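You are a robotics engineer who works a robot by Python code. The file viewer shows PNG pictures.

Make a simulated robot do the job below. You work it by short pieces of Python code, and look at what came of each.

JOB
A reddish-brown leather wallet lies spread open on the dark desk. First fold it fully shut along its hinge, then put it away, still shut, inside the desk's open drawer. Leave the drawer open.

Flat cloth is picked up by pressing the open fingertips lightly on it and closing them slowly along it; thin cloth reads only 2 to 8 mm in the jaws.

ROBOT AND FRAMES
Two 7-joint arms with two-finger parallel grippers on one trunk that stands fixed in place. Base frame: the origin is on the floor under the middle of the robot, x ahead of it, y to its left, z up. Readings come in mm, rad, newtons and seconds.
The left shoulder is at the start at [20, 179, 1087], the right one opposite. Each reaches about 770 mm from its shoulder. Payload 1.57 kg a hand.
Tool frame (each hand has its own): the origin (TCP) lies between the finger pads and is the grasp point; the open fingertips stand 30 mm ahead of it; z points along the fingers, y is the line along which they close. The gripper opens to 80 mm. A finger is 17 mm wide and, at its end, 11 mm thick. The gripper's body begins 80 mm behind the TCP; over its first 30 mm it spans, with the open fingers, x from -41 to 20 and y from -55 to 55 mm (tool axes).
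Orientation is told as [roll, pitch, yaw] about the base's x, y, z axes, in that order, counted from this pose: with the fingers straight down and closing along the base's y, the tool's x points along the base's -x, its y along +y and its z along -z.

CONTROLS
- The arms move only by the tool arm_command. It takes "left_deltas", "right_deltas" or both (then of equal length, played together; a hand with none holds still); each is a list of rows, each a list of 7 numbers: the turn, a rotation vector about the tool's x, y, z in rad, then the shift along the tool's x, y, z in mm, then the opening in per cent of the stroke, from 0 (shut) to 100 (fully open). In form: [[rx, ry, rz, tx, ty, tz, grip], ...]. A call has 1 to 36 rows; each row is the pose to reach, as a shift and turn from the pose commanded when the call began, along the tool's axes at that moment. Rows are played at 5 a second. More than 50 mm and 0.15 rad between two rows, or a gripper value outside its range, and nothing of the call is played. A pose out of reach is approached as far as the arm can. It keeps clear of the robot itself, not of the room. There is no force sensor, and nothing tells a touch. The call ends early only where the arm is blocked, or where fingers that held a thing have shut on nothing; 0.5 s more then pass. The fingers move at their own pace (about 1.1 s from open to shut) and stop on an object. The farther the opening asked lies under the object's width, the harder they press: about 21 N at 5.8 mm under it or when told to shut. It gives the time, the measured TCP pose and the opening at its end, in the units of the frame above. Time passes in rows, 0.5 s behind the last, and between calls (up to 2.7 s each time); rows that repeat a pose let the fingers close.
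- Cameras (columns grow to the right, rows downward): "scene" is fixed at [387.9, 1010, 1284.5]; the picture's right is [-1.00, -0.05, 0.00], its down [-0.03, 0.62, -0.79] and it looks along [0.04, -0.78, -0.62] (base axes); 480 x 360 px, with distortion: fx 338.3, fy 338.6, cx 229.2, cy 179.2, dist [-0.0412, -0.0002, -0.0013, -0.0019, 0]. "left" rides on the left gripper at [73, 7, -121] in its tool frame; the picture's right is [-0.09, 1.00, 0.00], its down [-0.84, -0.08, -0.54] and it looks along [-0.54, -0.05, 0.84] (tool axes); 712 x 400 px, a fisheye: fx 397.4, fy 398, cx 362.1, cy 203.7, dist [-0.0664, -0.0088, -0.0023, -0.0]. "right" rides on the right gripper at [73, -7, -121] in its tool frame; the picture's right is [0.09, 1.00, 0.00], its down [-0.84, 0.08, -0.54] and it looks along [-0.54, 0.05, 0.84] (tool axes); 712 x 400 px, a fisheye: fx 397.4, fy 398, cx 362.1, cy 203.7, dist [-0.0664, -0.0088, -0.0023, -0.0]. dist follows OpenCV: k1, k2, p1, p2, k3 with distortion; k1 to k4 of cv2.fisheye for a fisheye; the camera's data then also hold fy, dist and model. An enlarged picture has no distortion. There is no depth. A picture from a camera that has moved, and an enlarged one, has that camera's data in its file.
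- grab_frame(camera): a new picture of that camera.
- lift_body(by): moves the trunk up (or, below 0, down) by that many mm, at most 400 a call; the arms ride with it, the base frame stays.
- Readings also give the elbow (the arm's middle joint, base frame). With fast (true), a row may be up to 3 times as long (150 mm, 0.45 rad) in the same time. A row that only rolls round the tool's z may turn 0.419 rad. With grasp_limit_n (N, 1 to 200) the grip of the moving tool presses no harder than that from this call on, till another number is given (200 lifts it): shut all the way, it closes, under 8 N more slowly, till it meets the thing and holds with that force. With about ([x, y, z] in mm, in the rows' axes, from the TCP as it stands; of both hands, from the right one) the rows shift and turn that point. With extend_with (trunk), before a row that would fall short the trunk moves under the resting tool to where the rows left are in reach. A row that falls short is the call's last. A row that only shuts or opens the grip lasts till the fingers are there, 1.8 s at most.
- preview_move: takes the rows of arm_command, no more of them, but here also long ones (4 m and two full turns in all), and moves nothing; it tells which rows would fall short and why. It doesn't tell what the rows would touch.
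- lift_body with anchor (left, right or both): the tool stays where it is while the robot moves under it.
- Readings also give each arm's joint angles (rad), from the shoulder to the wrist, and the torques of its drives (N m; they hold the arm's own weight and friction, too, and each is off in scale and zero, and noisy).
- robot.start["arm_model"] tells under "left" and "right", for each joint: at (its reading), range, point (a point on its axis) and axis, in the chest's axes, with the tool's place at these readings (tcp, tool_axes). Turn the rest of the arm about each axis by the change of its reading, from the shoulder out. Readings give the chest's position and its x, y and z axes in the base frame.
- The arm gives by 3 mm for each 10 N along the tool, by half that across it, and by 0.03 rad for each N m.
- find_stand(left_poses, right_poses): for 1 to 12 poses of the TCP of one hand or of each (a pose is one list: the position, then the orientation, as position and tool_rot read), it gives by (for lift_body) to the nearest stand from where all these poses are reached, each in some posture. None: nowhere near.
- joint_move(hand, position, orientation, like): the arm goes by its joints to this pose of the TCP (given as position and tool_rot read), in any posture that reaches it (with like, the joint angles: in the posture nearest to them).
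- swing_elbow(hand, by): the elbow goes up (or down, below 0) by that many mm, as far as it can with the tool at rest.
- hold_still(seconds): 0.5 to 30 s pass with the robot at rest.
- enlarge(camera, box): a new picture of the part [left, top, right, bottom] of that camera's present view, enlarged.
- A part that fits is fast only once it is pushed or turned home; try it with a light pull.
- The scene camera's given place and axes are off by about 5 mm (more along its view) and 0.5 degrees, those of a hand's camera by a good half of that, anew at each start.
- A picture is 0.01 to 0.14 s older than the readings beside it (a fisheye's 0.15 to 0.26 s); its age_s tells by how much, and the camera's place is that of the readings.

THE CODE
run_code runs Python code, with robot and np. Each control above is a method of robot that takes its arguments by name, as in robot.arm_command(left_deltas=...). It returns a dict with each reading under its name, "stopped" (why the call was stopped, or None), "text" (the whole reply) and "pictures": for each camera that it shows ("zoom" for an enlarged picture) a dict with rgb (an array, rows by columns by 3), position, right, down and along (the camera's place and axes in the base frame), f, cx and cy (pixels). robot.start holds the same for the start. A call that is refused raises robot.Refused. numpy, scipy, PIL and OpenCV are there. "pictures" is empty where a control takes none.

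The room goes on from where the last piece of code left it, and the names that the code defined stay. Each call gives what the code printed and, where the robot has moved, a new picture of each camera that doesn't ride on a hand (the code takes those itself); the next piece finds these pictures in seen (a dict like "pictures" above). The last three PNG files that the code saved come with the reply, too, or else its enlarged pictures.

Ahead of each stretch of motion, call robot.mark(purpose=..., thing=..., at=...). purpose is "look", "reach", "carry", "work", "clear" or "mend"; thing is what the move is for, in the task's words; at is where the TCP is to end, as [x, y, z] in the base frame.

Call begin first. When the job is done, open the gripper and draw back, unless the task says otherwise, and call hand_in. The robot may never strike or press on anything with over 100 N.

Request:
begin()

```text
The code runs in /workdir/runs/start0.
clock: 0.0
left_position: [356.2, 398.6, 1026.1]
left_tool_rot: [-0.001, 0.001, 0.001]
left_finger_gap: 80.2
left_joint angles: [1.843, 1.307, -1.388, 1.616, 1.669, -2.011, 0.339]
left_joint torques: [9.03, -3.66, 4.4, -0.25, 0.12, 0.04, -0.08]
left_elbow: [118.5, 454.0, 1119.6]
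right_position: [393.7, 77.0, 1043.2]
right_tool_rot: [0.0, -0.001, -0.001]
right_finger_gap: 79.8
right_joint angles: [1.744, 0.009, -1.204, 1.285, -1.501, 1.97, -1.819]
right_joint torques: [12.43, 0.33, 3.89, -0.23, -0.04, 0.01, -0.06]
right_elbow: [303.0, -154.8, 1147.0]
trunk travel left (down, up): [-140.0, 430.0]
chest position: [-0.1, 0.1, 1086.4]
chest axes: [[1.0, 0.0, 0.0], [0.0, 1.0, 0.0], [0.0, 0.0, 1.0]]
at 0 s; pictures: scene
```

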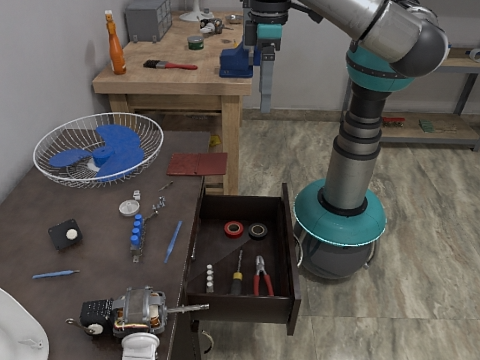

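```python
from PIL import Image
import json
print(robot.start.keys())
print(robot.start['arm_model'])
def save(p,n): Image.fromarray(p['rgb']).save(n)
r=robot.enlarge(camera='scene',box=[150,130,250,205]); Z1=r['pictures']['zoom']; save(Z1,'z1.png')
print({k:v for k,v in Z1.items() if k!='rgb'}, Z1['rgb'].shape)
L0=robot.grab_frame(camera='left')['pictures']['left']; save(L0,'l0.png')
R0=robot.grab_frame(camera='right')['pictures']['right']; save(R0,'r0.png')
print({k:v for k,v in R0.items() if k!='rgb'})
print({k:v for k,v in robot.start['pictures']['scene'].items() if k!='rgb'})
```

```text
dict_keys(['stopped', 'text', 'clock', 'left_position', 'left_tool_rot', 'left_finger_gap', 'left_joint angles', 'left_joint torques', 'left_elbow', 'right_position', 'right_tool_rot', 'right_finger_gap', 'right_joint angles', 'right_joint torques', 'right_elbow', 'trunk travel left (down, up)', 'chest position', 'chest axes', 'pictures', 'arm_model'])
{'left': {'at': [1.84237, 1.3069, -1.38823, 1.6167, 1.66871, -2.0101, 0.33929], 'range': [[-1.15192, 2.96706], [-0.40143, 2.56563], [-2.56563, 2.56563], [0.03491, 2.51327], [-2.86234, 2.86234], [-2.00713, 2.00713], [-3.00197, 3.00197]], 'point': [[20.0, 113.2, 0.0], [20.0, 179.2, 0.0], [42.0, 263.6, 6.1], [117.7, 453.1, 32.5], [199.3, 454.2, 71.7], [355.3, 399.3, 149.6], [355.4, 399.3, 94.6]], 'axis': [[0.0, -1.0, 0.0], [-0.2683, 0.0, 0.9633], [-0.2513, -0.9654, -0.07], [0.4327, -0.0474, -0.9003], [-0.8534, 0.3005, -0.4259], [-0.3317, -0.9434, -0.0012], [-0.0011, -0.0008, 1.0]], 'slides': [False, False, False, False, False, False, False], 'tcp': [355.5, 399.4, -60.4], 'tool_axes': [[-1.0, -0.0012, -0.0011], [-0.0012, 1.0, 0.0008], [0.0011, 0.0008, -1.0]]}, 'right': {'at': [1.74358, 0.00785, -1.2034, 1.28386, -1.50098, 1.97048, -1.81933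], 'range': [[-1.15192, 2.96706], [-0.40143, 2.56563], [-2.56563, 2.56563], [0.03491, 2.51327], [-2.86234, 2.86234], [-2.00713, 2.00713], [-3.00197, 3.00197]], 'point': [[20.0, -113.2, 0.0], [20.0, -179.2, 0.0], [106.1, -179.9, 15.0], [305.3, -155.1, 60.1], [352.0, -86.0, 95.4], [393.4, 77.2, 166.5], [393.4, 77.2, 111.5]], 'axis': [[0.0, -1.0, 0.0], [0.1719, 0.0, -0.9851], [0.9851, -0.0079, 0.1718], [-0.1632, -0.3591, 0.9189], [0.2266, 0.8929, 0.3892], [-0.9693, 0.246, 0.0], [0.0, 0.0001, -1.0]], 'slides': [False, False, False, False, False, False, False], 'tcp': [393.4, 77.2, -43.5], 'tool_axes': [[-1.0, 0.0001, 0.0], [0.0001, 1.0, 0.0001], [0.0, 0.0001, -1.0]]}}
{'position': array([ 387.9, 1010. , 1284.5]), 'right': array([-0.9989, -0.0464,  0.    ]), 'down': array([-0.0287,  0.618 , -0.7857]), 'along': array([ 0.0364, -0.7848, -0.6186]), 'f': 1615.3, 'cx': 379.6, 'cy': 234.9, 'age_s': 0.112} (358, 480, 3)
{'position': array([ 319. ,   70.4, 1165.1]), 'right': array([-9.350e-02,  9.957e-01,  1.000e-04]), 'down': array([0.8369, 0.0786, 0.5417]), 'along': array([ 0.5393,  0.0508, -0.8406]), 'f': 397.4, 'cx': 362.1, 'cy': 203.7, 'fy': 398.0, 'dist': array([-0.0664, -0.0088, -0.0023, -0.    ]), 'model': 'fisheye', 'age_s': 0.181}
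{'position': array([ 387.9, 1010. , 1284.5]), 'right': array([-0.9989, -0.0464,  0.    ]), 'down': array([-0.0287,  0.618 , -0.7857]), 'along': array([ 0.0364, -0.7848, -0.6186]), 'f': 338.3, 'cx': 229.2, 'cy': 179.2, 'fy': 338.6, 'dist': array([-0.0412, -0.0002, -0.0013, -0.0019,  0.    ]), 'model': 'radial', 'age_s': 0.112}
at 0 s; pictures: z1.png, l0.png, r0.png
```

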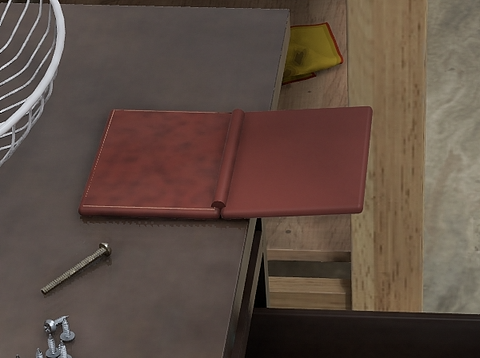

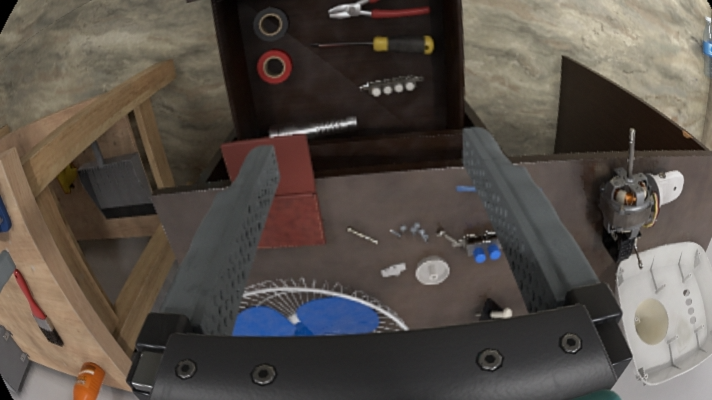

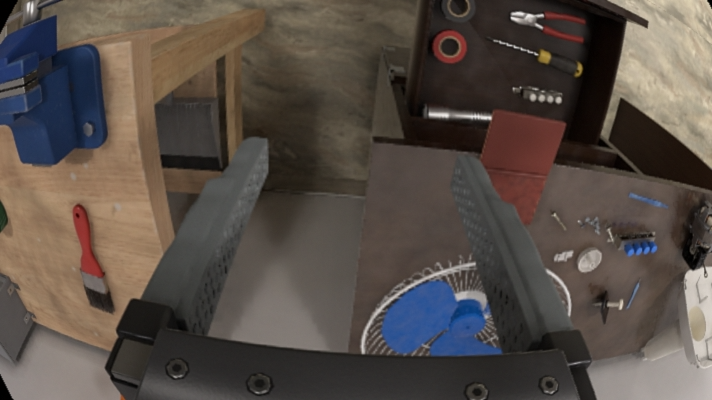

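```python
ZL=robot.enlarge(camera='left',box=[190,115,370,265])['pictures']['zoom']; save(ZL,'zl.png')
ZR=robot.enlarge(camera='right',box=[440,90,610,240])['pictures']['zoom']; save(ZR,'zr.png')
ZD=robot.enlarge(camera='scene',box=[150,170,330,340])['pictures']['zoom']; save(ZD,'zd.png')
for p in (ZL,ZR,ZD): print({k:v for k,v in p.items() if k!='rgb'}, p['rgb'].shape)
```

```text
{'position': array([ 282.3,  405. , 1147.1]), 'right': array([ 0.0896,  0.996 , -0.0012]), 'down': array([ 0.8361, -0.0746,  0.5435]), 'along': array([ 0.5412, -0.0497, -0.8394]), 'f': 1422.9, 'cx': 683.2, 'cy': 411.5, 'age_s': 0.244} (712, 712, 3)
{'position': array([ 319. ,   70.4, 1165.1]), 'right': array([-9.350e-02,  9.957e-01,  1.000e-04]), 'down': array([0.8369, 0.0786, 0.5417]), 'along': array([ 0.5393,  0.0508, -0.8406]), 'f': 1217.4, 'cx': -243.2, 'cy': 507.6, 'age_s': 0.181} (712, 712, 3)
{'position': array([ 387.9, 1010. , 1284.5]), 'right': array([-0.9989, -0.0464,  0.    ]), 'down': array([-0.0287,  0.618 , -0.7857]), 'along': array([ 0.0364, -0.7848, -0.6186]), 'f': 702.4, 'cx': 216.4, 'cy': 19.0, 'age_s': 0.112} (358, 480, 3)
at 0 s; pictures: zl.png, zr.png, zd.png
```

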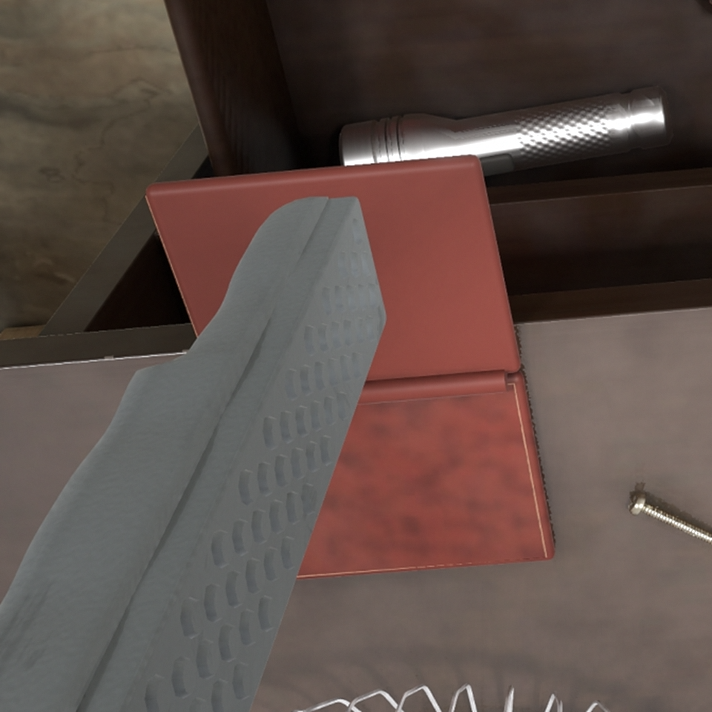

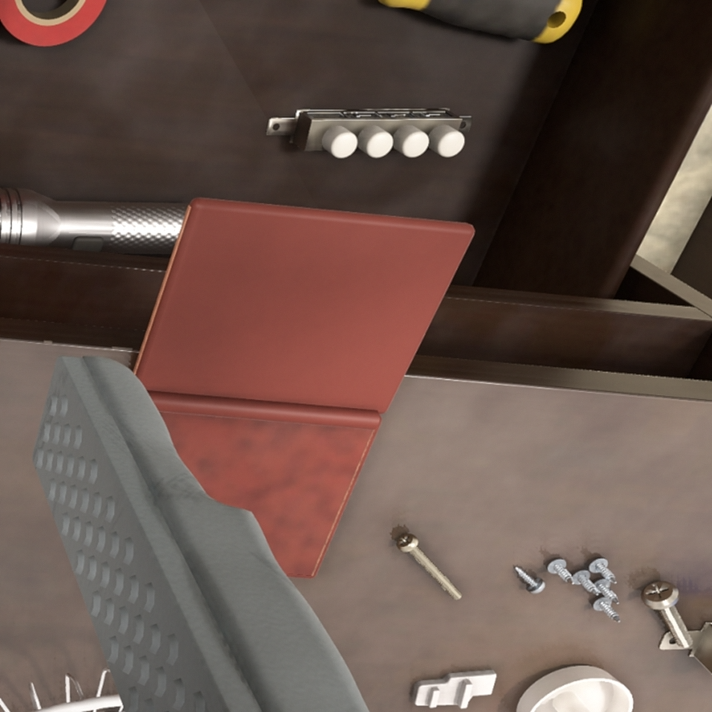

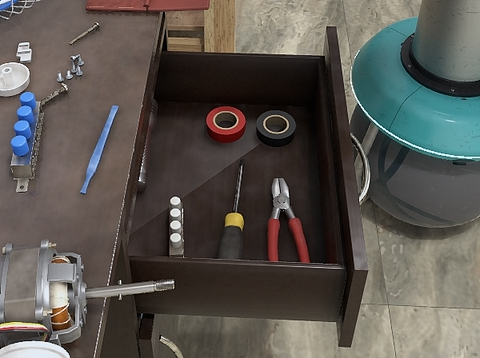

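```python
import cv2
def ray(p,uv):
    u,v=uv
    fx=p['f']; fy=p.get('fy',fx)
    if 'dist' in p and p.get('model')=='fisheye':
        K=np.array([[fx,0,p['cx']],[0,fy,p['cy']],[0,0,1.]])
        x,y=cv2.fisheye.undistortPoints(np.array([[[u,v]]],float),K,np.array(p['dist'],float))[0,0]
    elif 'dist' in p:
        K=np.array([[fx,0,p['cx']],[0,fy,p['cy']],[0,0,1.]])
        x,y=cv2.undistortPoints(np.array([[[u,v]]],float),K,np.array(p['dist'],float))[0,0]
    else: x,y=(u-p['cx'])/fx,(v-p['cy'])/fy
    d=x*np.array(p['right'])+y*np.array(p['down'])+np.array(p['along'])
    return np.array(p['position'],float),d/np.linalg.norm(d)
def tri(*obs):
    A=np.zeros((3,3));b=np.zeros(3);rs=[ray(*o) for o in obs]
    for o,d in rs:
        M=np.eye(3)-np.outer(d,d);A+=M;b+=M@o
    X=np.linalg.solve(A,b)
    return X.round(1),[round(float(np.linalg.norm(np.cross(X-o,d))),1) for o,d in rs]
def onz(p,uv,z):
    o,d=ray(p,uv); return (o+d*(z-o[2])/d[2]).round(1)
def proj(p,X):
    X=np.atleast_2d(np.array(X,float))-np.array(p['position'])
    c=np.stack([X@np.array(p['right']),X@np.array(p['down']),X@np.array(p['along'])],1)
    fx=p['f']; fy=p.get('fy',fx);K=np.array([[fx,0,p['cx']],[0,fy,p['cy']],[0,0,1.]])
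    if 'dist' in p and p.get('model')=='fisheye':
        return cv2.fisheye.projectPoints(c[None],np.zeros(3),np.zeros(3),K,np.array(p['dist'],float))[0][0]
    elif 'dist' in p:
        return cv2.projectPoints(c,np.zeros(3),np.zeros(3),K,np.array(p['dist'],float))[0][:,0]
    return np.stack([fx*c[:,0]/c[:,2]+p['cx'],fy*c[:,1]/c[:,2]+p['cy']],1)
print('flap free +y',tri((Z1,(363,208)),(ZL,(478,156)),(ZR,(475,226))))
print('flap free -y',tri((Z1,(372,107)),(ZL,(147,186)),(ZR,(192,199))))
print('base far +y',tri((Z1,(80,208)),(ZL,(553,558)),(ZR,(315,577))))
print('hinge +y',tri((Z1,(219,205)),(ZL,(516,378)),(ZR,(381,418))))
print('screw head',tri((Z1,(105,248)),(ZL,(639,503)),(ZR,(407,544))))
print('screw tip',tri((Z1,(44,291)),(ZR,(458,597))))
for n,uv in [('base far -y',(113,110)),('hinge -y',(237,111))]:
    print(n,[onz(Z1,uv,z) for z in (770,780,790)])
S=robot.start['pictures']['scene']
print('red tape',tri((ZD,(226,120)),(L0,(274,67)),(R0,(450,47))))
print('black tape',tri((ZD,(276,123)),(L0,(270,23)),(R0,(458,5))))
print('button1',tri((ZD,(175,201)),(ZR,(343,145))))
print('button4',tri((ZD,(175,238)),(ZR,(451,144))))
```

```text
flap free +y (array([434.6, 329.2, 765.6]), [6.3, 3.1, 5.2])
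flap free -y (array([435.1, 231.2, 764.5]), [6.6, 3.7, 4.9])
base far +y (array([586. , 328.4, 760.7]), [5.7, 3.7, 5.1])
hinge +y (array([511.1, 327. , 763. ]), [5.6, 4.0, 5.0])
screw head (array([566.9, 360.5, 759.3]), [5.6, 3.4, 5.6])
screw tip (array([591.8, 390.5, 756.7]), [5.1, 5.1])
base far -y [array([575.6, 249.2, 770. ]), array([571.9, 264. , 780. ]), array([568.3, 278.7, 790. ])]
hinge -y [array([504.7, 246.9, 770. ]), array([502.5, 261.7, 780. ]), array([500.2, 276.6, 790. ])]
red tape (array([415.8, 237.1, 474.4]), [7.4, 3.3, 4.2])
black tape (array([335.6, 240.8, 473.7]), [5.7, 2.5, 3.6])
button1 (array([477.8, 410.3, 493.4]), [5.4, 5.4])
button4 (array([472. , 469.1, 493.6]), [5.0, 5.0])
at 0 s; pictures: none, as the robot has not moved
```

```python
print('flap free +y',tri((ZL,(478,156)),(ZR,(475,226))))
print('flap free -y',tri((ZL,(147,186)),(ZR,(192,199))))
print('base far +y',tri((ZL,(553,558)),(ZR,(315,577))))
print('hinge +y',tri((ZL,(516,378)),(ZR,(381,418))))
print('screw head',tri((ZL,(639,503)),(ZR,(407,544))))
print('red tape',tri((L0,(274,67)),(R0,(450,47))))
ZL2=robot.enlarge(camera='left',box=[200,0,480,200])['pictures']['zoom']; save(ZL2,'zl2.png')
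ZR2=robot.enlarge(camera='right',box=[390,0,660,180])['pictures']['zoom']; save(ZR2,'zr2.png')
Z2=robot.enlarge(camera='scene',box=[160,140,240,200])['pictures']['zoom']; 
Image.fromarray(Z2['rgb']).resize((1440,1074),Image.LANCZOS).save('z2.png')
```

```text
flap free +y (array([440. , 330.6, 759.3]), [1.1, 1.1])
flap free -y (array([440.6, 231.2, 758.1]), [0.6, 0.6])
base far +y (array([594.7, 330.3, 753.2]), [0.9, 0.9])
hinge +y (array([518.5, 329. , 754.7]), [0.8, 0.8])
screw head (array([575.3, 363.1, 751.6]), [1.5, 1.5])
red tape (array([420. , 236.6, 471.9]), [0.3, 0.3])
at 0 s; pictures: zl2.png, zr2.png, z2.png
```

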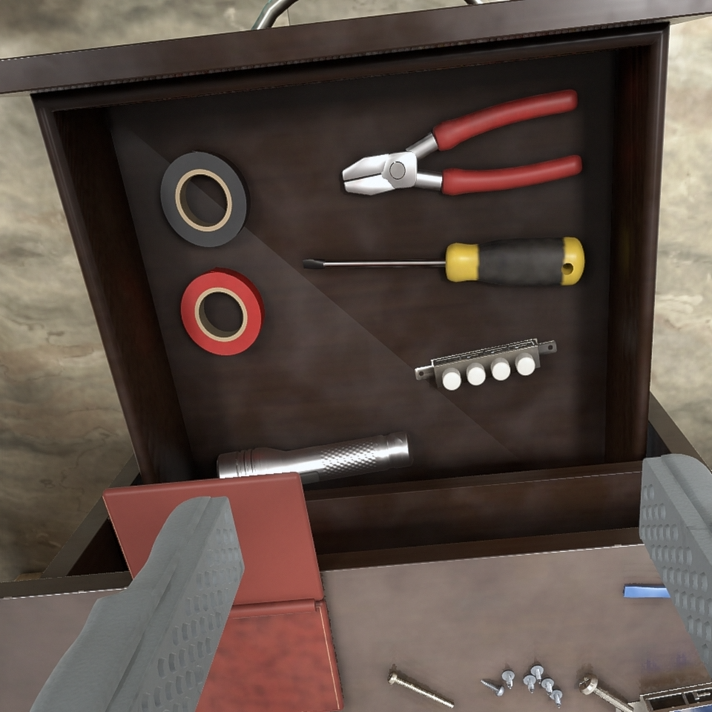

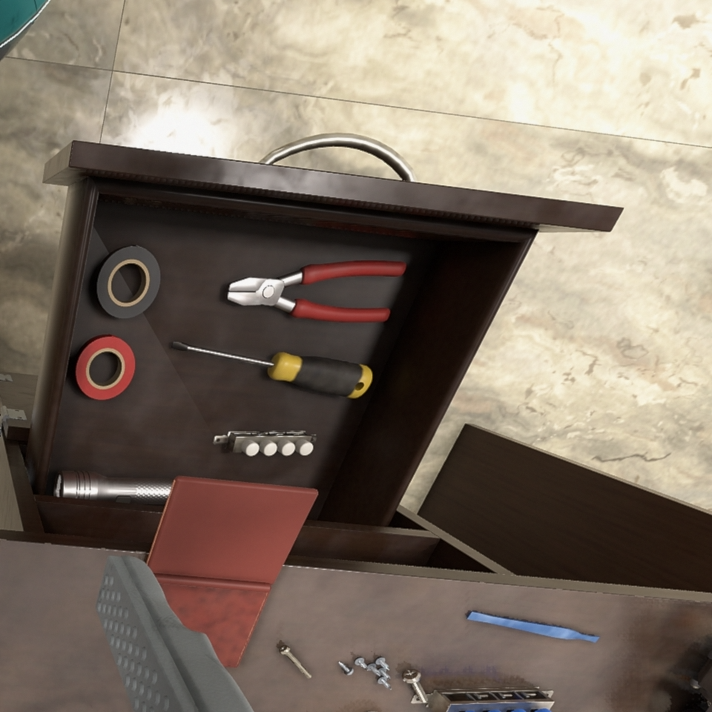

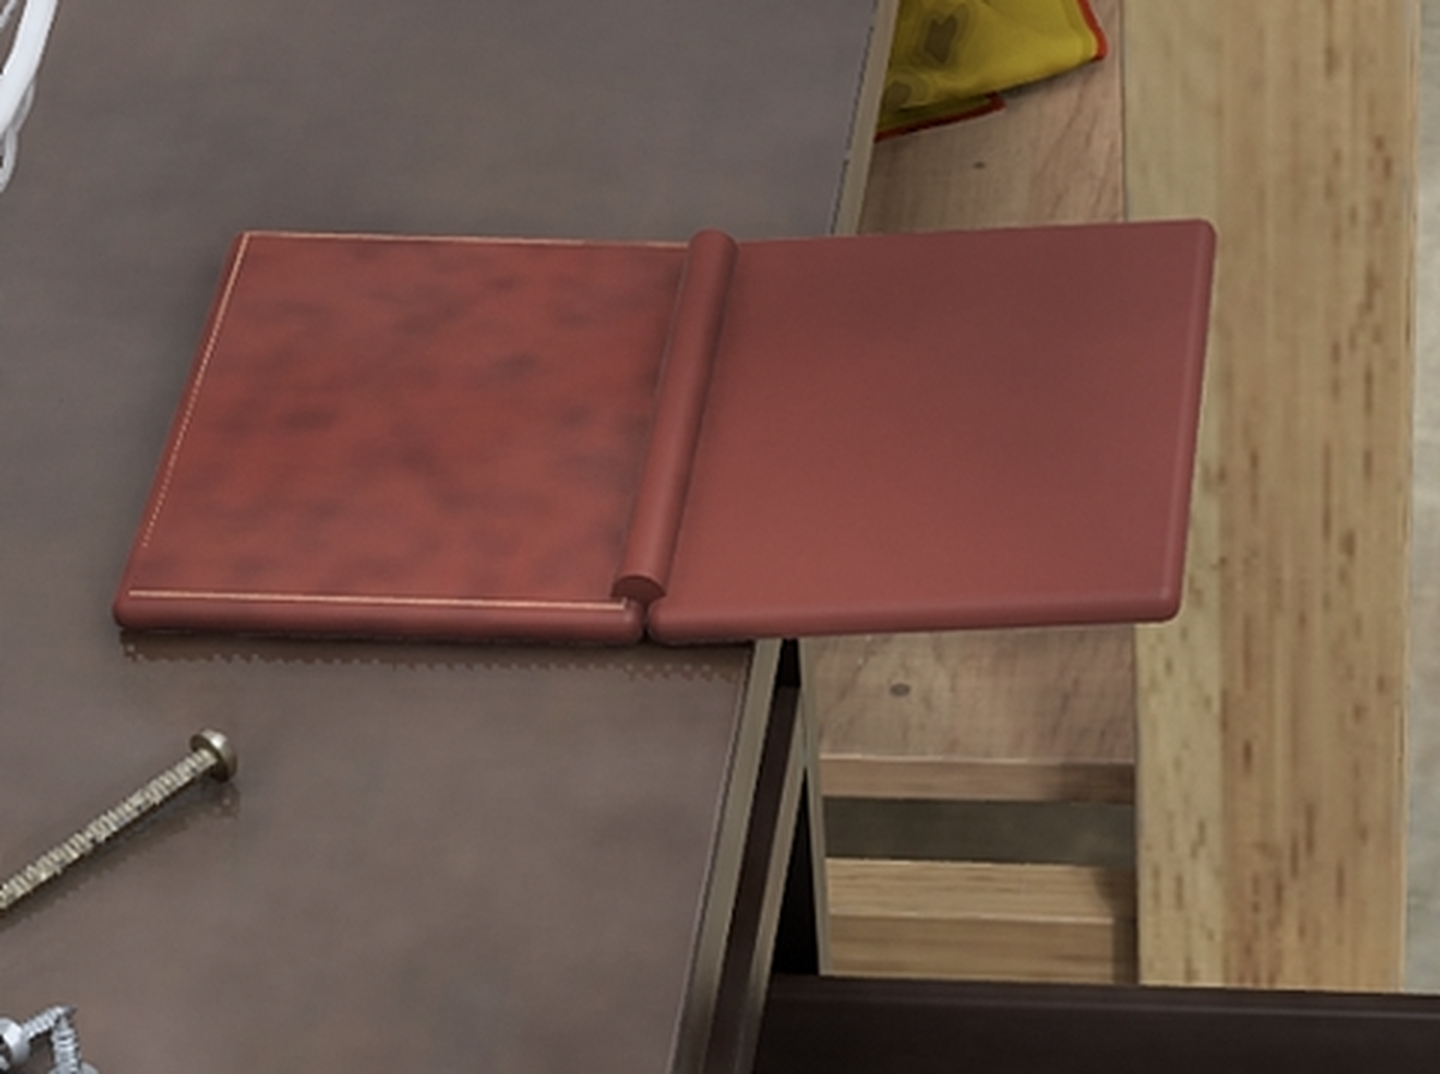

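```python
print('drawer side top, front -y',tri((ZL2,(33,96)),(ZR2,(86,180))))
print('drawer side top, front +y',tri((ZL2,(668,24)),(ZR2,(537,231))))
print('screwdriver tip',tri((ZL2,(304,263)),(ZR2,(171,344))))
print('screwdriver handle start',tri((ZL2,(446,263)),(ZR2,(272,365))))
print('pliers tip',tri((ZL2,(343,181)),(ZR2,(228,292))))
print('red tape',tri((ZL2,(221,314)),(ZR2,(104,369))))
print('black tape',tri((ZL2,(203,200)),(ZR2,(128,283))))
print('switch tab',tri((ZL2,(420,373)),(ZR2,(218,439))))
print('torch head',tri((ZL2,(218,467)),(ZR2,(56,484))))
for z in (746,750):
    print('desk edge',z,[onz(ZL,uv,z) for uv in [(0,368),(180,353),(530,322),(711,307)]],[onz(ZR,uv,z) for uv in [(0,339),(130,350),(410,376),(711,401)]])
for z in (455,):
    print('floor corners',[onz(ZL2,uv,z) for uv in [(108,108),(616,50),(604,460),(192,470)]])
print('torch',[onz(ZL2,uv,468) for uv in [(218,455),(250,447),(408,432),(408,458)]])
print('red tape edge',[onz(ZL2,uv,472) for uv in [(262,314),(225,356),(180,312)]])
ZL3=robot.enlarge(camera='left',box=[215,230,425,350])['pictures']['zoom']; save(ZL3,'zl3.png')
ZR3=robot.enlarge(camera='right',box=[350,220,590,370])['pictures']['zoom']; save(ZR3,'zr3.png')
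Z3=robot.enlarge(camera='scene',box=[25,90,235,220])['pictures']['zoom']; Image.fromarray(Z3['rgb']).resize((960,716),Image.LANCZOS).save('z3.png')
```

```text
drawer side top, front -y (array([270. , 171.2, 549.3]), [0.6, 0.6])
drawer side top, front +y (array([269.1, 548.1, 559. ]), [0.9, 0.9])
screwdriver tip (array([392.3, 305.1, 455.1]), [0.3, 0.3])
screwdriver handle start (array([400.6, 413.8, 465.7]), [0.8, 0.8])
pliers tip (array([338.9, 344. , 468. ]), [0.9, 0.9])
red tape (array([421. , 236.7, 469. ]), [0.4, 0.4])
black tape (array([340.9, 241.8, 472.4]), [0.3, 0.3])
switch tab (array([484.2, 386.4, 455.7]), [0.4, 0.4])
torch head (array([546. , 207.7, 472.9]), [2.5, 2.5])
desk edge 746 [array([503.9, 158.5, 746. ]), array([503.6, 219.3, 746. ]), array([502.2, 335.1, 746. ]), array([502. , 393.7, 746. ])] [array([504.3, 179.7, 746. ]), array([504.1, 229.6, 746. ]), array([504.8, 339.1, 746. ]), array([504.4, 459.5, 746. ])]
desk edge 750 [array([501.7, 161. , 750. ]), array([501.4, 221.1, 750. ]), array([500.1, 335.8, 750. ]), array([499.8, 393.8, 750. ])] [array([502.5, 178.7, 750. ]), array([502.4, 228. , 750. ]), array([503.1, 336.6, 750. ]), array([502.6, 455.8, 750. ])]
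floor corners [array([279. , 184.3, 455. ]), array([277.1, 539. , 455. ]), array([573.9, 539.5, 455. ]), array([551., 179., 455.])]
torch [array([534.5, 208.6, 468. ]), array([529.9, 237.3, 468. ]), array([528.7, 372.2, 468. ]), array([551.7, 370. , 468. ])]
red tape edge [array([422.8, 269. , 472. ]), array([451.8, 233.6, 472. ]), array([415.6, 206.1, 472. ])]
at 0 s; pictures: zl3.png, zr3.png, z3.png
```

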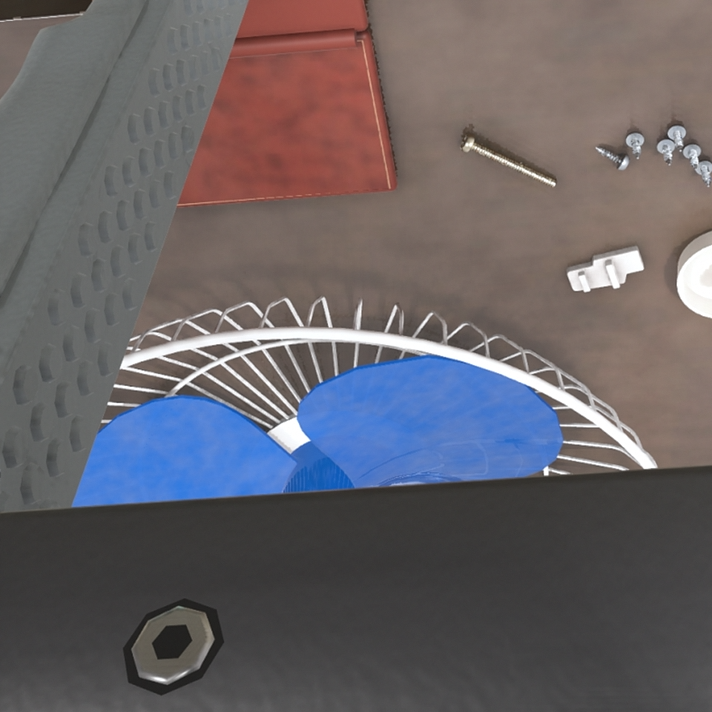

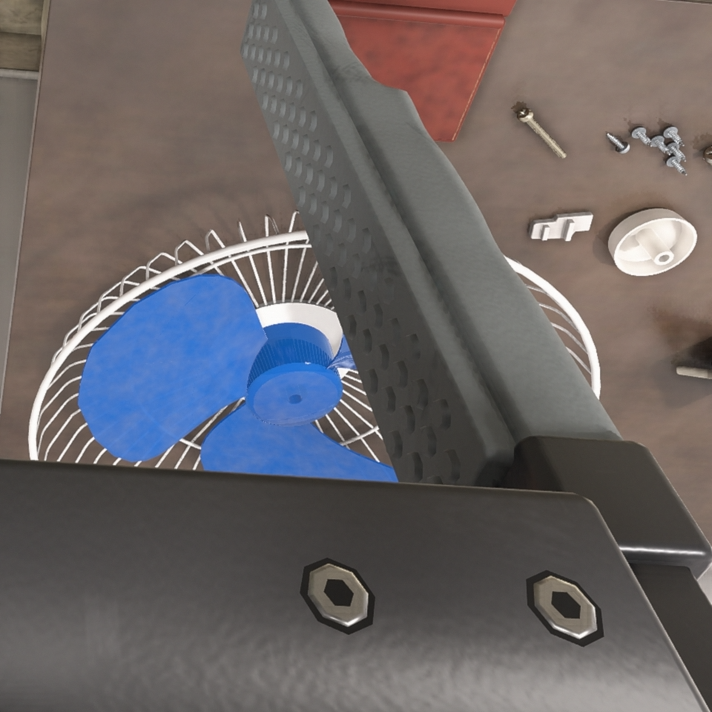

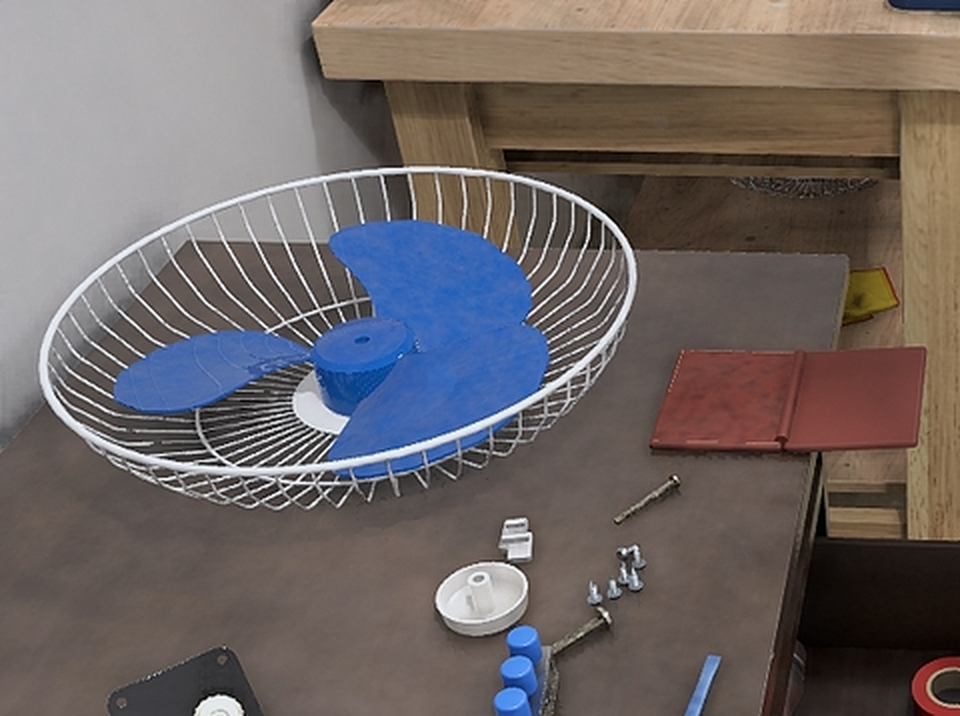

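```python
from scipy.optimize import least_squares
from scipy.spatial.transform import Rotation as Rot, Slerp
obs=[(ZL3,uv) for uv in [(130,359),(200,341),(300,333),(400,342),(500,369),(600,420),(650,463)]]+[(ZR3,uv) for uv in [(33,450),(50,375),(110,308),(200,262),(300,237),(515,264),(575,318),(596,385)]]
def res(q):
    return [np.linalg.norm((lambda o,d:o+d*(q[2]-o[2])/d[2])(*ray(p,uv))[:2]-q[:2])-q[3] for p,uv in obs]
s=least_squares(res,[760,290,820,150]); print('rim',s.x.round(1),np.round(s.fun,1))
print('drawer front top (z=590)',[onz(ZR2,uv,590) for uv in [(73,141),(624,208)]],[onz(ZD,uv,590) for uv in [(325,27),(337,27),(353,270),(368,270)]])
print(tri((ZR2,(73,141)),(ZD,(337,27))),tri((ZR2,(624,208)),(ZD,(368,270))))
print('side',tri((ZR2,(537,231)),(ZD,(346,268))),tri((ZR2,(86,180)),(ZD,(324,56))))
AM=robot.start['arm_model']
def fk(q,hand='left',chest=(0,0,1086.4),pts=False):
    m=AM[hand];R=np.eye(3);t=np.zeros(3);P=[]
    for i in range(7):
        a=np.array(m['axis'][i]);a/=np.linalg.norm(a);p=np.array(m['point'][i])
        P.append(R@p+t+chest)
        Ri=Rot.from_rotvec(a*(q[i]-m['at'][i])).as_matrix()
        t=R@(p-Ri@p)+t;R=R@Ri
    pos=R@np.array(m['tcp'])+t+chest;Rt=R@np.array(m['tool_axes']).T
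    return (pos,Rt,np.array(P)) if pts else (pos,Rt)
R00=np.diag([-1.,1,-1])
def rpy2R(r): return Rot.from_euler('xyz',r).as_matrix()@R00
def R2rpy(R): return Rot.from_matrix(R@R00.T).as_euler('xyz')
def ik(pos,R,q0,hand='left',chest=(0,0,1086.4),w=1.0):
    rg=np.array(AM[hand]['range'])
    q0=np.clip(q0,rg[:,0]+1e-3,rg[:,1]-1e-3)
    def f(q):
        p,Rq=fk(q,hand,chest)
        return np.r_[p-pos,300*Rot.from_matrix(Rq@R.T).as_rotvec(),w*(q-q0)]
    s=least_squares(f,q0,bounds=(rg[:,0],rg[:,1]))
    return s.x,np.linalg.norm(s.fun[:6])
def Rp(a,side=1,yaw=0):
    # fingers point along +x, pitched down by a (deg); camera (tool x) on side*y
    a=np.radians(a);z=np.array([np.cos(a),0,-np.sin(a)]);x=np.array([0,side,0.]);y=np.cross(z,x)
    return Rot.from_euler('z',yaw,degrees=True).as_matrix()@np.stack([x,y,z],1)
qL=np.array(robot.start['left_joint angles']);pL=np.array(robot.start['left_position'])
H=np.array([518.5,280,755.])
for side in (1,-1):
    print('side',side)
    q=qL.copy();sl=Slerp([0,1],Rot.from_matrix([R00,Rp(5,side)]))
    for s in np.linspace(0,1,21):
        q,e=ik(pL+(np.array([390,280,762])-pL)*s,sl(s).as_matrix(),q)
        if round(s*20)%5==0: print(round(s,2),q.round(2),round(e,1),fk(q,pts=True)[2][3].round())
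    for a in range(5,115,5):
        R=Rp(a,side);q,e=ik(H-R[:,2]*82,R,q)
        if a%15==5: print(a,q.round(2),round(e,1),fk(q,pts=True)[2][3].round())
```

```text
rim [779.6 280.8 811.2 164.9] [ 1.2  1.   0.5  0.  -0.4 -0.1  0.5 -0.   0.1  0.5 -1.4 -1.6  0.4 -0.7
 -0.1]
drawer front top (z=590) [array([252. , 150.2, 590. ]), array([252.2, 581.7, 590. ])] [array([256.9, 141.3, 590. ]), array([238. , 140.4, 590. ]), array([258.1, 567.5, 590. ]), array([241.6, 566.8, 590. ])]
(array([246.2, 149.8, 597. ]), [6.6, 6.6]) (array([248.6, 573.5, 600.3]), [4.8, 4.8])
side (array([265.4, 547.2, 561.3]), [4.9, 4.9]) (array([264.3, 170.9, 555. ]), [6.9, 6.9])
side 1
0.0 [ 1.85  1.3  -1.4   1.61  1.67 -2.01  0.34] 0.0 [ 118.  453. 1120.]
0.25 [ 1.73  1.47 -1.49  2.14  1.33 -1.65  0.32] 0.0 [  77.  466. 1098.]
0.5 [ 1.5   1.54 -1.71  2.46  0.61 -1.35  0.42] 0.0 [  57.  469. 1080.]
0.75 [ 1.18  1.42 -1.99  2.38 -0.38 -1.25  0.64] 0.0 [  80.  463. 1049.]
1.0 [ 0.95  1.16 -2.14  1.96 -1.07 -1.34  0.83] 0.0 [124. 436. 993.]
5 [ 1.01  1.09 -2.1   1.85 -0.99 -1.24  0.85] 0.0 [144. 427. 991.]
20 [ 1.21  1.24 -2.09  2.06 -0.62 -0.97  0.57] 0.0 [ 126.  447. 1032.]
35 [ 1.48  1.28 -2.12  2.12 -0.   -0.8   0.15] 0.0 [ 124.  452. 1063.]
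50 [ 1.74  1.2  -2.17  2.03  0.68 -0.79 -0.29] 0.0 [ 147.  443. 1092.]
65 [ 1.83  1.05 -2.15  1.79  1.27 -0.89 -0.69] 0.0 [ 184.  420. 1114.]
80 [ 1.79  0.85 -2.07  1.42  1.67 -1.11 -1.03] 0.0 [ 229.  382. 1118.]
95 [ 1.66  0.56 -2.    0.83  1.91 -1.43 -1.35] 0.0 [ 281.  312. 1098.]
110 [ 1.53  0.25 -2.04  0.2   2.   -1.71 -1.65] 38.4 [ 307.  228. 1061.]
side -1
0.0 [ 1.85  1.3  -1.4   1.61  1.67 -2.01  0.34] 0.0 [ 118.  453. 1120.]
0.25 [ 1.71  1.6  -1.48  1.9   1.77 -1.41  0.63] 0.0 [  40.  471. 1092.]
0.5 [ 1.58  1.81 -1.75  2.15  1.61 -0.64  0.93] 0.0 [ -21.  469. 1081.]
0.75 [ 1.94  1.8  -2.57  2.22 -0.47 -0.28  3.  ] 7.7 [ -20.  466. 1046.]
1.0 [ 2.    2.09 -2.57  2.33 -0.36 -0.3   3.  ] 139.5 [ -90.  439. 1010.]
5 [ 2.05  1.91 -2.57  2.28 -0.23 -0.38  3.  ] 154.0 [ -43.  459. 1027.]
20 [ 2.03  1.67 -2.57  2.25 -0.01 -0.54  3.  ] 100.7 [  20.  471. 1060.]
35 [ 0.43  1.26 -0.91  2.12  0.15 -0.82  2.85] 0.0 [ 82. 450. 994.]
50 [ 0.7   1.19 -0.93  2.03  0.7  -1.04  2.47] 0.0 [115. 442. 999.]
65 [ 0.91  1.03 -0.93  1.79  1.01 -1.34  2.22] 0.0 [164. 418. 996.]
80 [ 1.1   0.82 -0.97  1.42  1.14 -1.6   2.03] 0.0 [ 219.  377. 1003.]
95 [ 1.29  0.54 -1.05  0.83  1.16 -1.77  1.78] 0.0 [ 276.  309. 1028.]
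110 [ 1.45  0.26 -1.2   0.2   1.19 -1.79  1.5 ] 38.4 [ 307.  228. 1061.]
at 0 s; pictures: none, as the robot has not moved
```

```python
cmd={'p':np.array([355.9,399.0,1026.1]),'R':R00.copy(),'g':100.}
def mkrows(poses):
    rows=[]
    for p,R,g in poses:
        rows.append([float(v) for v in np.r_[Rot.from_matrix(cmd['R'].T@R).as_rotvec(),cmd['R'].T@(np.array(p)-cmd['p']),g]])
    return rows
def play(poses,**kw):
    global last
    r=robot.arm_command(left_deltas=mkrows(poses),**kw); last=r
    if r['stopped'] is None:
        cmd['p']=np.array(poses[-1][0],float);cmd['R']=poses[-1][1].copy();cmd['g']=poses[-1][2]
    else: print('STOPPED',r['text'])
    Rm=rpy2R(r['left_tool_rot'])
    print('t',r['clock'],'pos',r['left_position'],'err',(np.array(r['left_position'])-poses[-1][0]).round(1),'rot err',Rot.from_matrix(Rm@poses[-1][1].T).as_rotvec().round(3),'gap',r['left_finger_gap'],'q',r['left_joint angles'],'tau',r['left_joint torques'],'chest',r['chest position'])
    return r
def ease(s): return 0.5*s+0.5*(3*s*s-2*s**3)
def line(p1,R1,g1,n,start=None,via=None):
    p0,R0_,g0=start if start is not None else (cmd['p'],cmd['R'],cmd['g'])
    sl=Slerp([0,1],Rot.from_matrix([R0_,R1]));out=[];p0=np.array(p0,float);p1=np.array(p1,float)
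    for i in range(1,n+1):
        s=min(1,ease(i/n))
        p=p0+(p1-p0)*s if via is None else (1-s)**2*p0+2*s*(1-s)*np.array(via,float)+s*s*p1
        out.append((p,sl(s).as_matrix(),g0+(g1-g0)*s))
    return out
def grab(c,n=None):
    p=robot.grab_frame(camera=c)['pictures'][c]
    if n: save(p,n)
    return p
def zoom(c,box,n=None,up=1):
    p=robot.enlarge(camera=c,box=box)['pictures']['zoom']
    if n:
        im=Image.fromarray(p['rgb']); im.resize((im.width*up,im.height*up),Image.LANCZOS).save(n)
    return p
P=line([385,280,764],Rp(5),50,20)
pv=robot.preview_move(left_deltas=mkrows(P)); print(pv['text'])
```

```text
every row is in reach
at 0 s; pictures: scene
```

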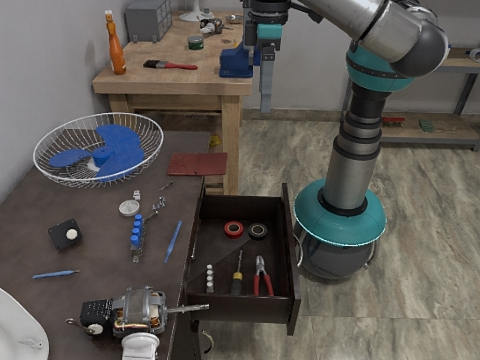

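```python
robot.mark(purpose='reach',thing="wallet's overhanging leaf",at=[385,280,764])
r=play(P)
L1=grab('left','l1.png'); R1=grab('right','r1.png')
ZL4=zoom('left',[260,20,460,220],'zl4.png')
```

```text
t 4.5 pos [386.0, 280.0, 762.7] err [ 1.   0.  -1.3] rot err [-0.001 -0.005  0.001] gap 40.1 q [0.922, 1.168, -2.122, 1.962, -1.091, -1.344, 0.829] tau [6.98, 3.75, 3.01, 3.07, -0.43, -0.74, -0.14] chest [-0.2, 0.1, 1086.7]
at 4 s; pictures: scene, l1.png, r1.png, zl4.png
```

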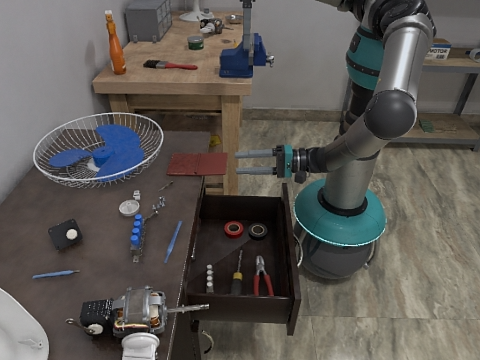

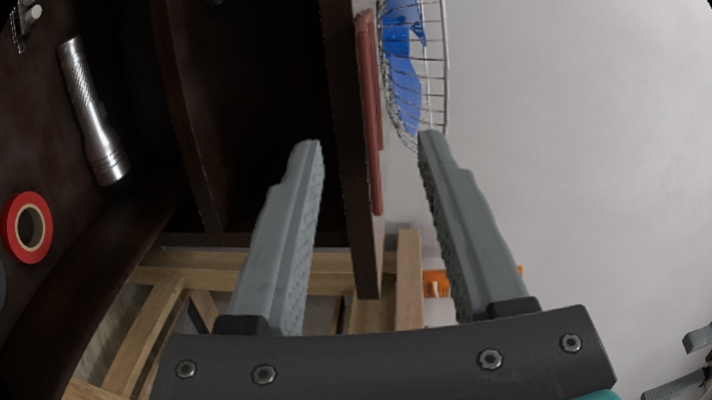

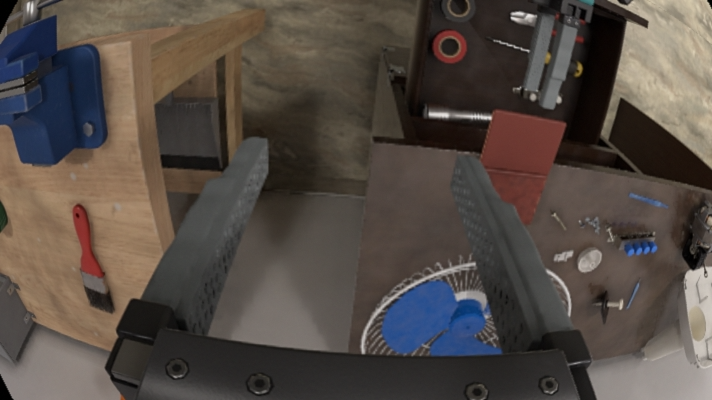

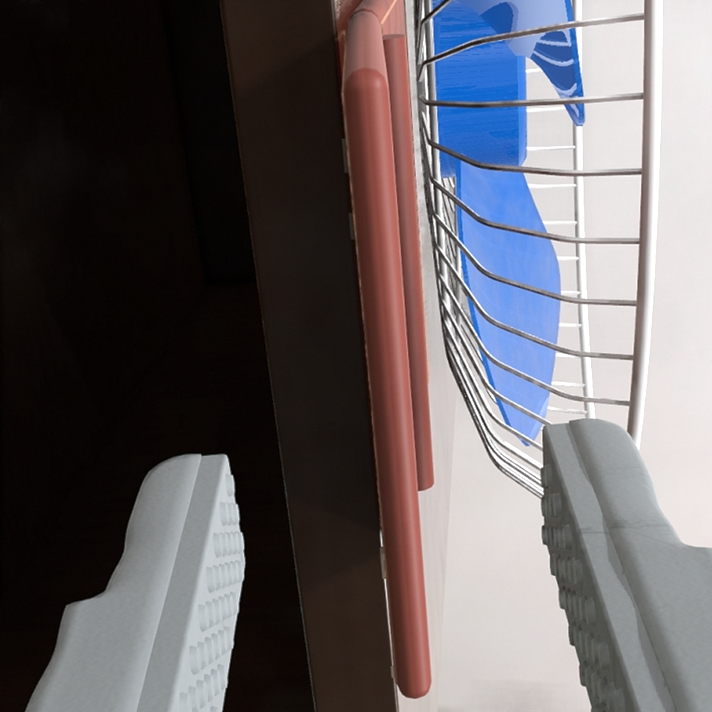

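```python
def onx(p,uv,x):
    o,d=ray(p,uv); return (o+d*(x-o[0])/d[0]).round(1)
def ony(p,uv,y):
    o,d=ray(p,uv); return (o+d*(y-o[1])/d[1]).round(1)
print(ZL4['position'])
print('flap +y',tri((ZL4,(372,72)),(ZL,(478,156)),(ZR,(475,226))))
print('flap -y',tri((ZL4,(420,696)),(ZL,(147,186)),(ZR,(192,199))))
print('flap edge top/bottom',onx(ZL4,(407,350),443),onx(ZL4,(368,353),443))
print('hinge top',onx(ZL4,(405,37),518.5),onx(ZL4,(434,488),518.5))
print('desk edge top',onx(ZL4,(333,20),502.5),onx(ZL4,(395,700),502.5),'bottom',onx(ZL4,(222,20),502.5),onx(ZL4,(313,700),502.5))
Rm=rpy2R(r['left_tool_rot']);pm=np.array(r['left_position'])
for sy in (-20,20):
    print([proj(ZL4,pm+Rm@np.array([sx,sy,30])).round() for sx in (8.5,0,-8.5)])
ZR4=zoom('right',[470,0,620,150],'zr4.png')
Z4=zoom('scene',[200,110,360,230],'z4.png',2)
ZL5=zoom('left',[320,0,420,80],'zl5.png')
```

```text
[264.4 352.2 779.6]
flap +y (array([438.6, 329.2, 763.6]), [1.5, 2.5, 1.5])
flap -y (array([439., 231., 763.]), [1.5, 2.3, 1.7])
flap edge top/bottom [443.  289.7 766.2] [443.  289.6 760.4]
hinge top [518.5 322.4 764.3] [518.5 231.3 764.3]
desk edge top [502.5 327.8 753.2] [502.5 185.2 753. ] bottom [502.5 329.4 734. ] [502.5 185.8 733.8]
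[array([[199., 446.]]), array([[210., 505.]]), array([[219., 560.]])]
[array([[505., 420.]]), array([[507., 480.]]), array([[509., 537.]])]
at 4 s; pictures: zr4.png, z4.png, zl5.png
```

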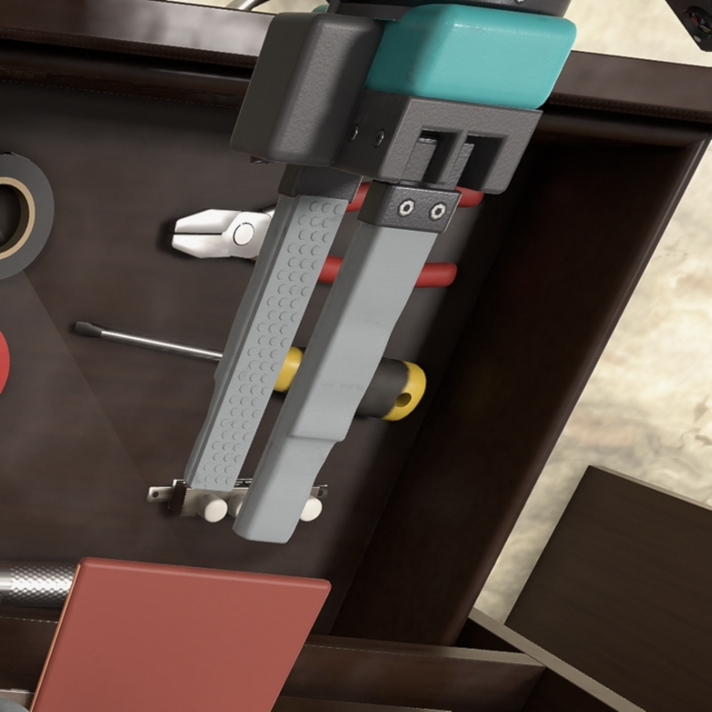

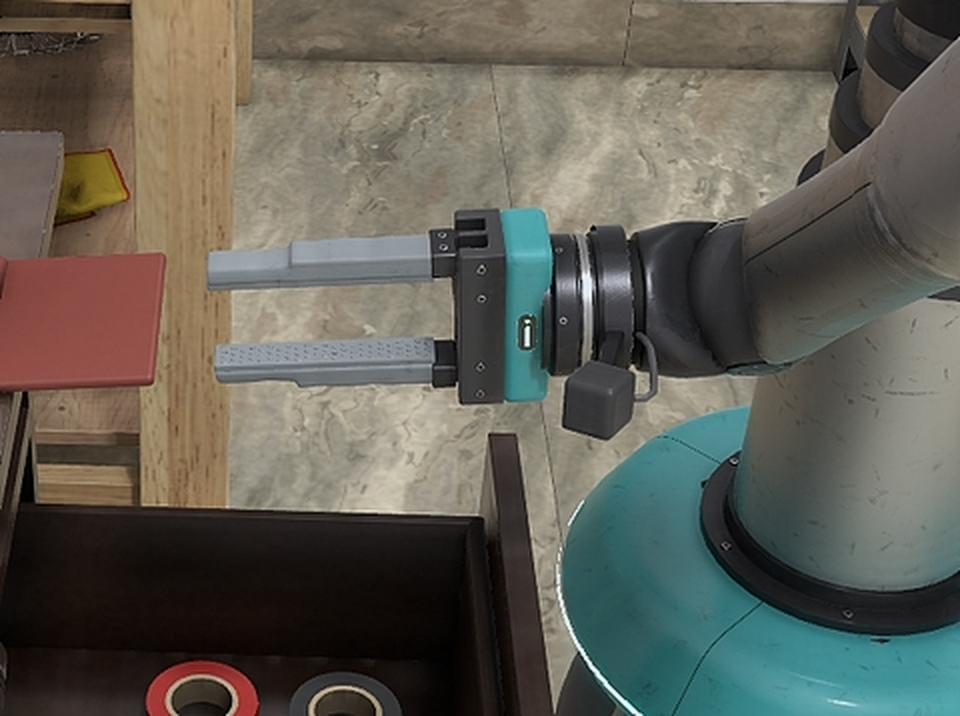

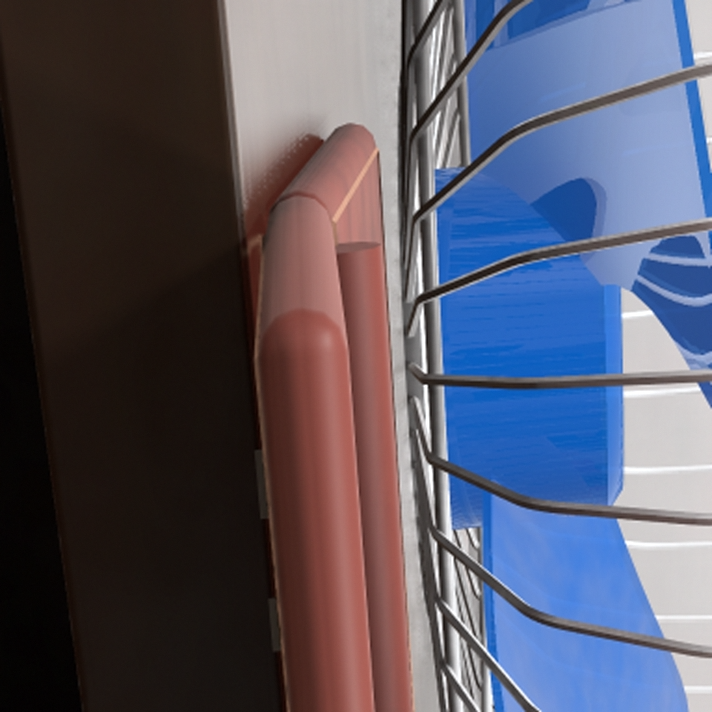

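```python
def tag(p,c): p['cam']=c; return p
for p in (Z1,Z2,Z3,Z4,ZD,S): tag(p,'scene')
for p in (L0,ZL,ZL2,ZL3,ZL4,ZL5,L1): tag(p,'left')
for p in (R0,ZR,ZR2,ZR3,ZR4,R1): tag(p,'right')
CAL={c:np.zeros(6) for c in ('scene','left','right')}
def cal(p,C=None):
    c=(C or CAL)[p['cam']];A=np.stack([p['right'],p['down'],p['along']],1)
    q={k:v for k,v in p.items()};q['position']=np.array(p['position'])+A@c[:3]
    B=A@Rot.from_rotvec(c[3:]).as_matrix();q['right'],q['down'],q['along']=B.T;return q
st=robot.start
def tp(rr,h,v): return np.array(rr[h+'_position'])+rpy2R(rr[h+'_tool_rot'])@np.array(v,float)
r_pre=r
known=[(ZL,(372,260),tp(st,'left',[0,-40,30])),(ZL4,(236.5,505),tp(r,'left',[0,-20,30])),(ZL4,(543,478),tp(r,'left',[0,20,30])),
 (ZR,(47.5,409),tp(st,'right',[0,40,30])),(R0,(268.5,155),tp(st,'right',[0,-40,30])),(ZR4,(210,488),tp(r,'left',[0,-20,30])),(Z4,(108,177.5),tp(r,'left',[0,-20,30]))]
pts={'flap+y':[(Z1,(361,209)),(ZL,(476,158)),(ZR,(472,228)),(ZL4,(367,77)),(ZL5,(303,330)),(ZR4,(327,584))],
 'flap-y':[(Z1,(370,110)),(ZL,(150,188)),(ZR,(194,202)),(ZL4,(414,690)),(ZR4,(82,562))],
 'far+y':[(Z1,(82,210)),(ZL,(551,556)),(ZR,(313,575)),(ZL5,(352,135))],
 'hingeend':[(Z2,(639/3,588/3)),(ZL,(506,380))],
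 'screw':[(Z1,(105,248)),(ZL,(639,503)),(ZR,(407,544))],
 'red':[(ZD,(226,120)),(ZL2,(221,314)),(ZR2,(104,369)),(L1,(31,228))],
 'black':[(ZD,(276,123)),(ZL2,(203,200)),(ZR2,(128,283))],
 'hub':[(Z3,(181,170)),(ZR3,(295,399))],
 'sdtip':[(ZD,(242,162)),(ZL2,(304,263)),(ZR2,(171,344))]}
def BA():
    global CAL,PX
    names=list(pts);x0=np.r_[np.zeros(18),np.concatenate([tri(*pts[n])[0] for n in names])]
    def f(x):
        C={'scene':x[:6],'left':x[6:12],'right':x[12:18]};out=[]
        for c,(a,b) in {'scene':(5,.009),'left':(3,.005),'right':(3,.005)}.items(): out+=list(C[c][:3]/a)+list(C[c][3:]/b)
        for p,uv,X in known:
            o,d=ray(cal(p,C),uv);out+=list(np.cross(X-o,d)/0.6)
        for i,n in enumerate(names):
            for p,uv in pts[n]:
                o,d=ray(cal(p,C),uv);X=x[18+3*i:21+3*i];out+=list(np.cross(X-o,d)/(0.5+0.001*np.linalg.norm(X-o)))
        return np.array(out)
    s=least_squares(f,x0,x_scale='jac');x=s.x
    CAL={'scene':x[:6],'left':x[6:12],'right':x[12:18]}
    for c in CAL: print(c,CAL[c][:3].round(1),np.degrees(CAL[c][3:]).round(2))
    for i,n in enumerate(names): print(n,tri(*[(cal(p),uv) for p,uv in pts[n]]))
    print('cost',s.cost,np.abs(s.fun).max())
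BA()
c4=cal(ZL4)
print('flap edge top/bottom',onx(c4,(407,350),443),onx(c4,(368,353),443))
print('hinge top',onx(c4,(405,37),518.5),onx(c4,(434,488),518.5))
print('desk edge top',onx(c4,(333,20),502.5),onx(c4,(395,700),502.5))
print('desk edge',[onz(cal(ZL),uv,749) for uv in [(180,353),(530,322)]],[onz(cal(ZR),uv,749) for uv in [(130,350),(410,376)]],[onz(cal(Z2),np.array(uv)/3,749) for uv in [(832,232),(752,645)]])
```

```text
scene [-3.4  4.1  0.8] [ 0.16 -0.49 -0.09]
left [-4.1  0.   0.2] [-0.12  0.17  0.16]
right [-0.7 -2.3  2.2] [-0.12  0.09 -0.01]
flap+y (array([440.2, 327.1, 760.4]), [0.4, 0.6, 0.6, 0.1, 0.3, 0.3])
flap-y (array([440.8, 230.2, 759.8]), [0.3, 0.4, 0.3, 0.2, 0.3])
far+y (array([591.8, 326.5, 754.7]), [0.6, 0.8, 0.7, 1.3])
hingeend (array([517.1, 323.5, 758.2]), [0.3, 0.3])
screw (array([572.6, 360. , 755. ]), [0.3, 0.7, 0.7])
red (array([421.5, 236.1, 470.7]), [0.6, 0.5, 0.2, 0.7])
black (array([342. , 240.9, 472.8]), [0.5, 0.4, 0.5])
hub (array([770.5, 276.7, 787.6]), [0.2, 0.2])
sdtip (array([393.5, 304.5, 452.5]), [0.7, 1.3, 0.9])
cost 15.12556174172548 1.7744652721264442
flap edge top/bottom [443.  289.4 762.7] [443.  289.3 756.9]
hinge top [518.5 321.9 761.2] [518.5 230.7 761.1]
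desk edge top [502.5 327.5 749.9] [502.5 184.4 749.7]
desk edge [array([502.4, 218. , 749. ]), array([501.4, 332.8, 749. ])] [array([501.7, 227.4, 749. ]), array([502.3, 335.7, 749. ])] [array([501.5, 216.5, 749. ]), array([501.5, 323.9, 749. ])]
at 4 s; pictures: none, as the robot has not moved
```

```python
G=np.array([432.5,278.5,761.3])
robot.mark(purpose='reach',thing="wallet's overhanging leaf",at=G.tolist())
P=line(G,Rp(5),30,5)+[(G,Rp(5),0)]
r=play(P,grasp_limit_n=12)
ZL6=tag(zoom('left',[260,0,480,220],'zl6.png'),'left')
Z5=tag(zoom('scene',[150,125,260,205],'z5.png',2),'scene')
H=np.array([517,278.5,757.])
def foldpose(a):
    s=(a-5)/93;Ry=Rot.from_euler('y',a-5,degrees=True).as_matrix()
    h=H+np.array([-17*s,0,1.5*np.sin(np.pi*min(s,1)*0.85)])
    return (h+Ry@(G-H),Rp(a),0)
PF=[foldpose(5+93*ease(i/20)) for i in range(1,21)]
print(PF[-1][0]);print(robot.preview_move(left_deltas=mkrows(PF))['text'])
```

```text
t 7.2 pos [433.8, 279.6, 760.9] err [ 1.3  1.1 -0.4] rot err [-0.003  0.005 -0.   ] gap 5.3 q [0.967, 1.107, -2.054, 1.854, -1.007, -1.229, 0.841] tau [8.2, 3.37, 3.68, 2.18, -0.51, -0.93, -0.12] chest [-0.1, 0.1, 1086.7]
[508.7164953  278.5        841.84013682]
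every row is in reach
at 7 s; pictures: scene, zl6.png, z5.png
```

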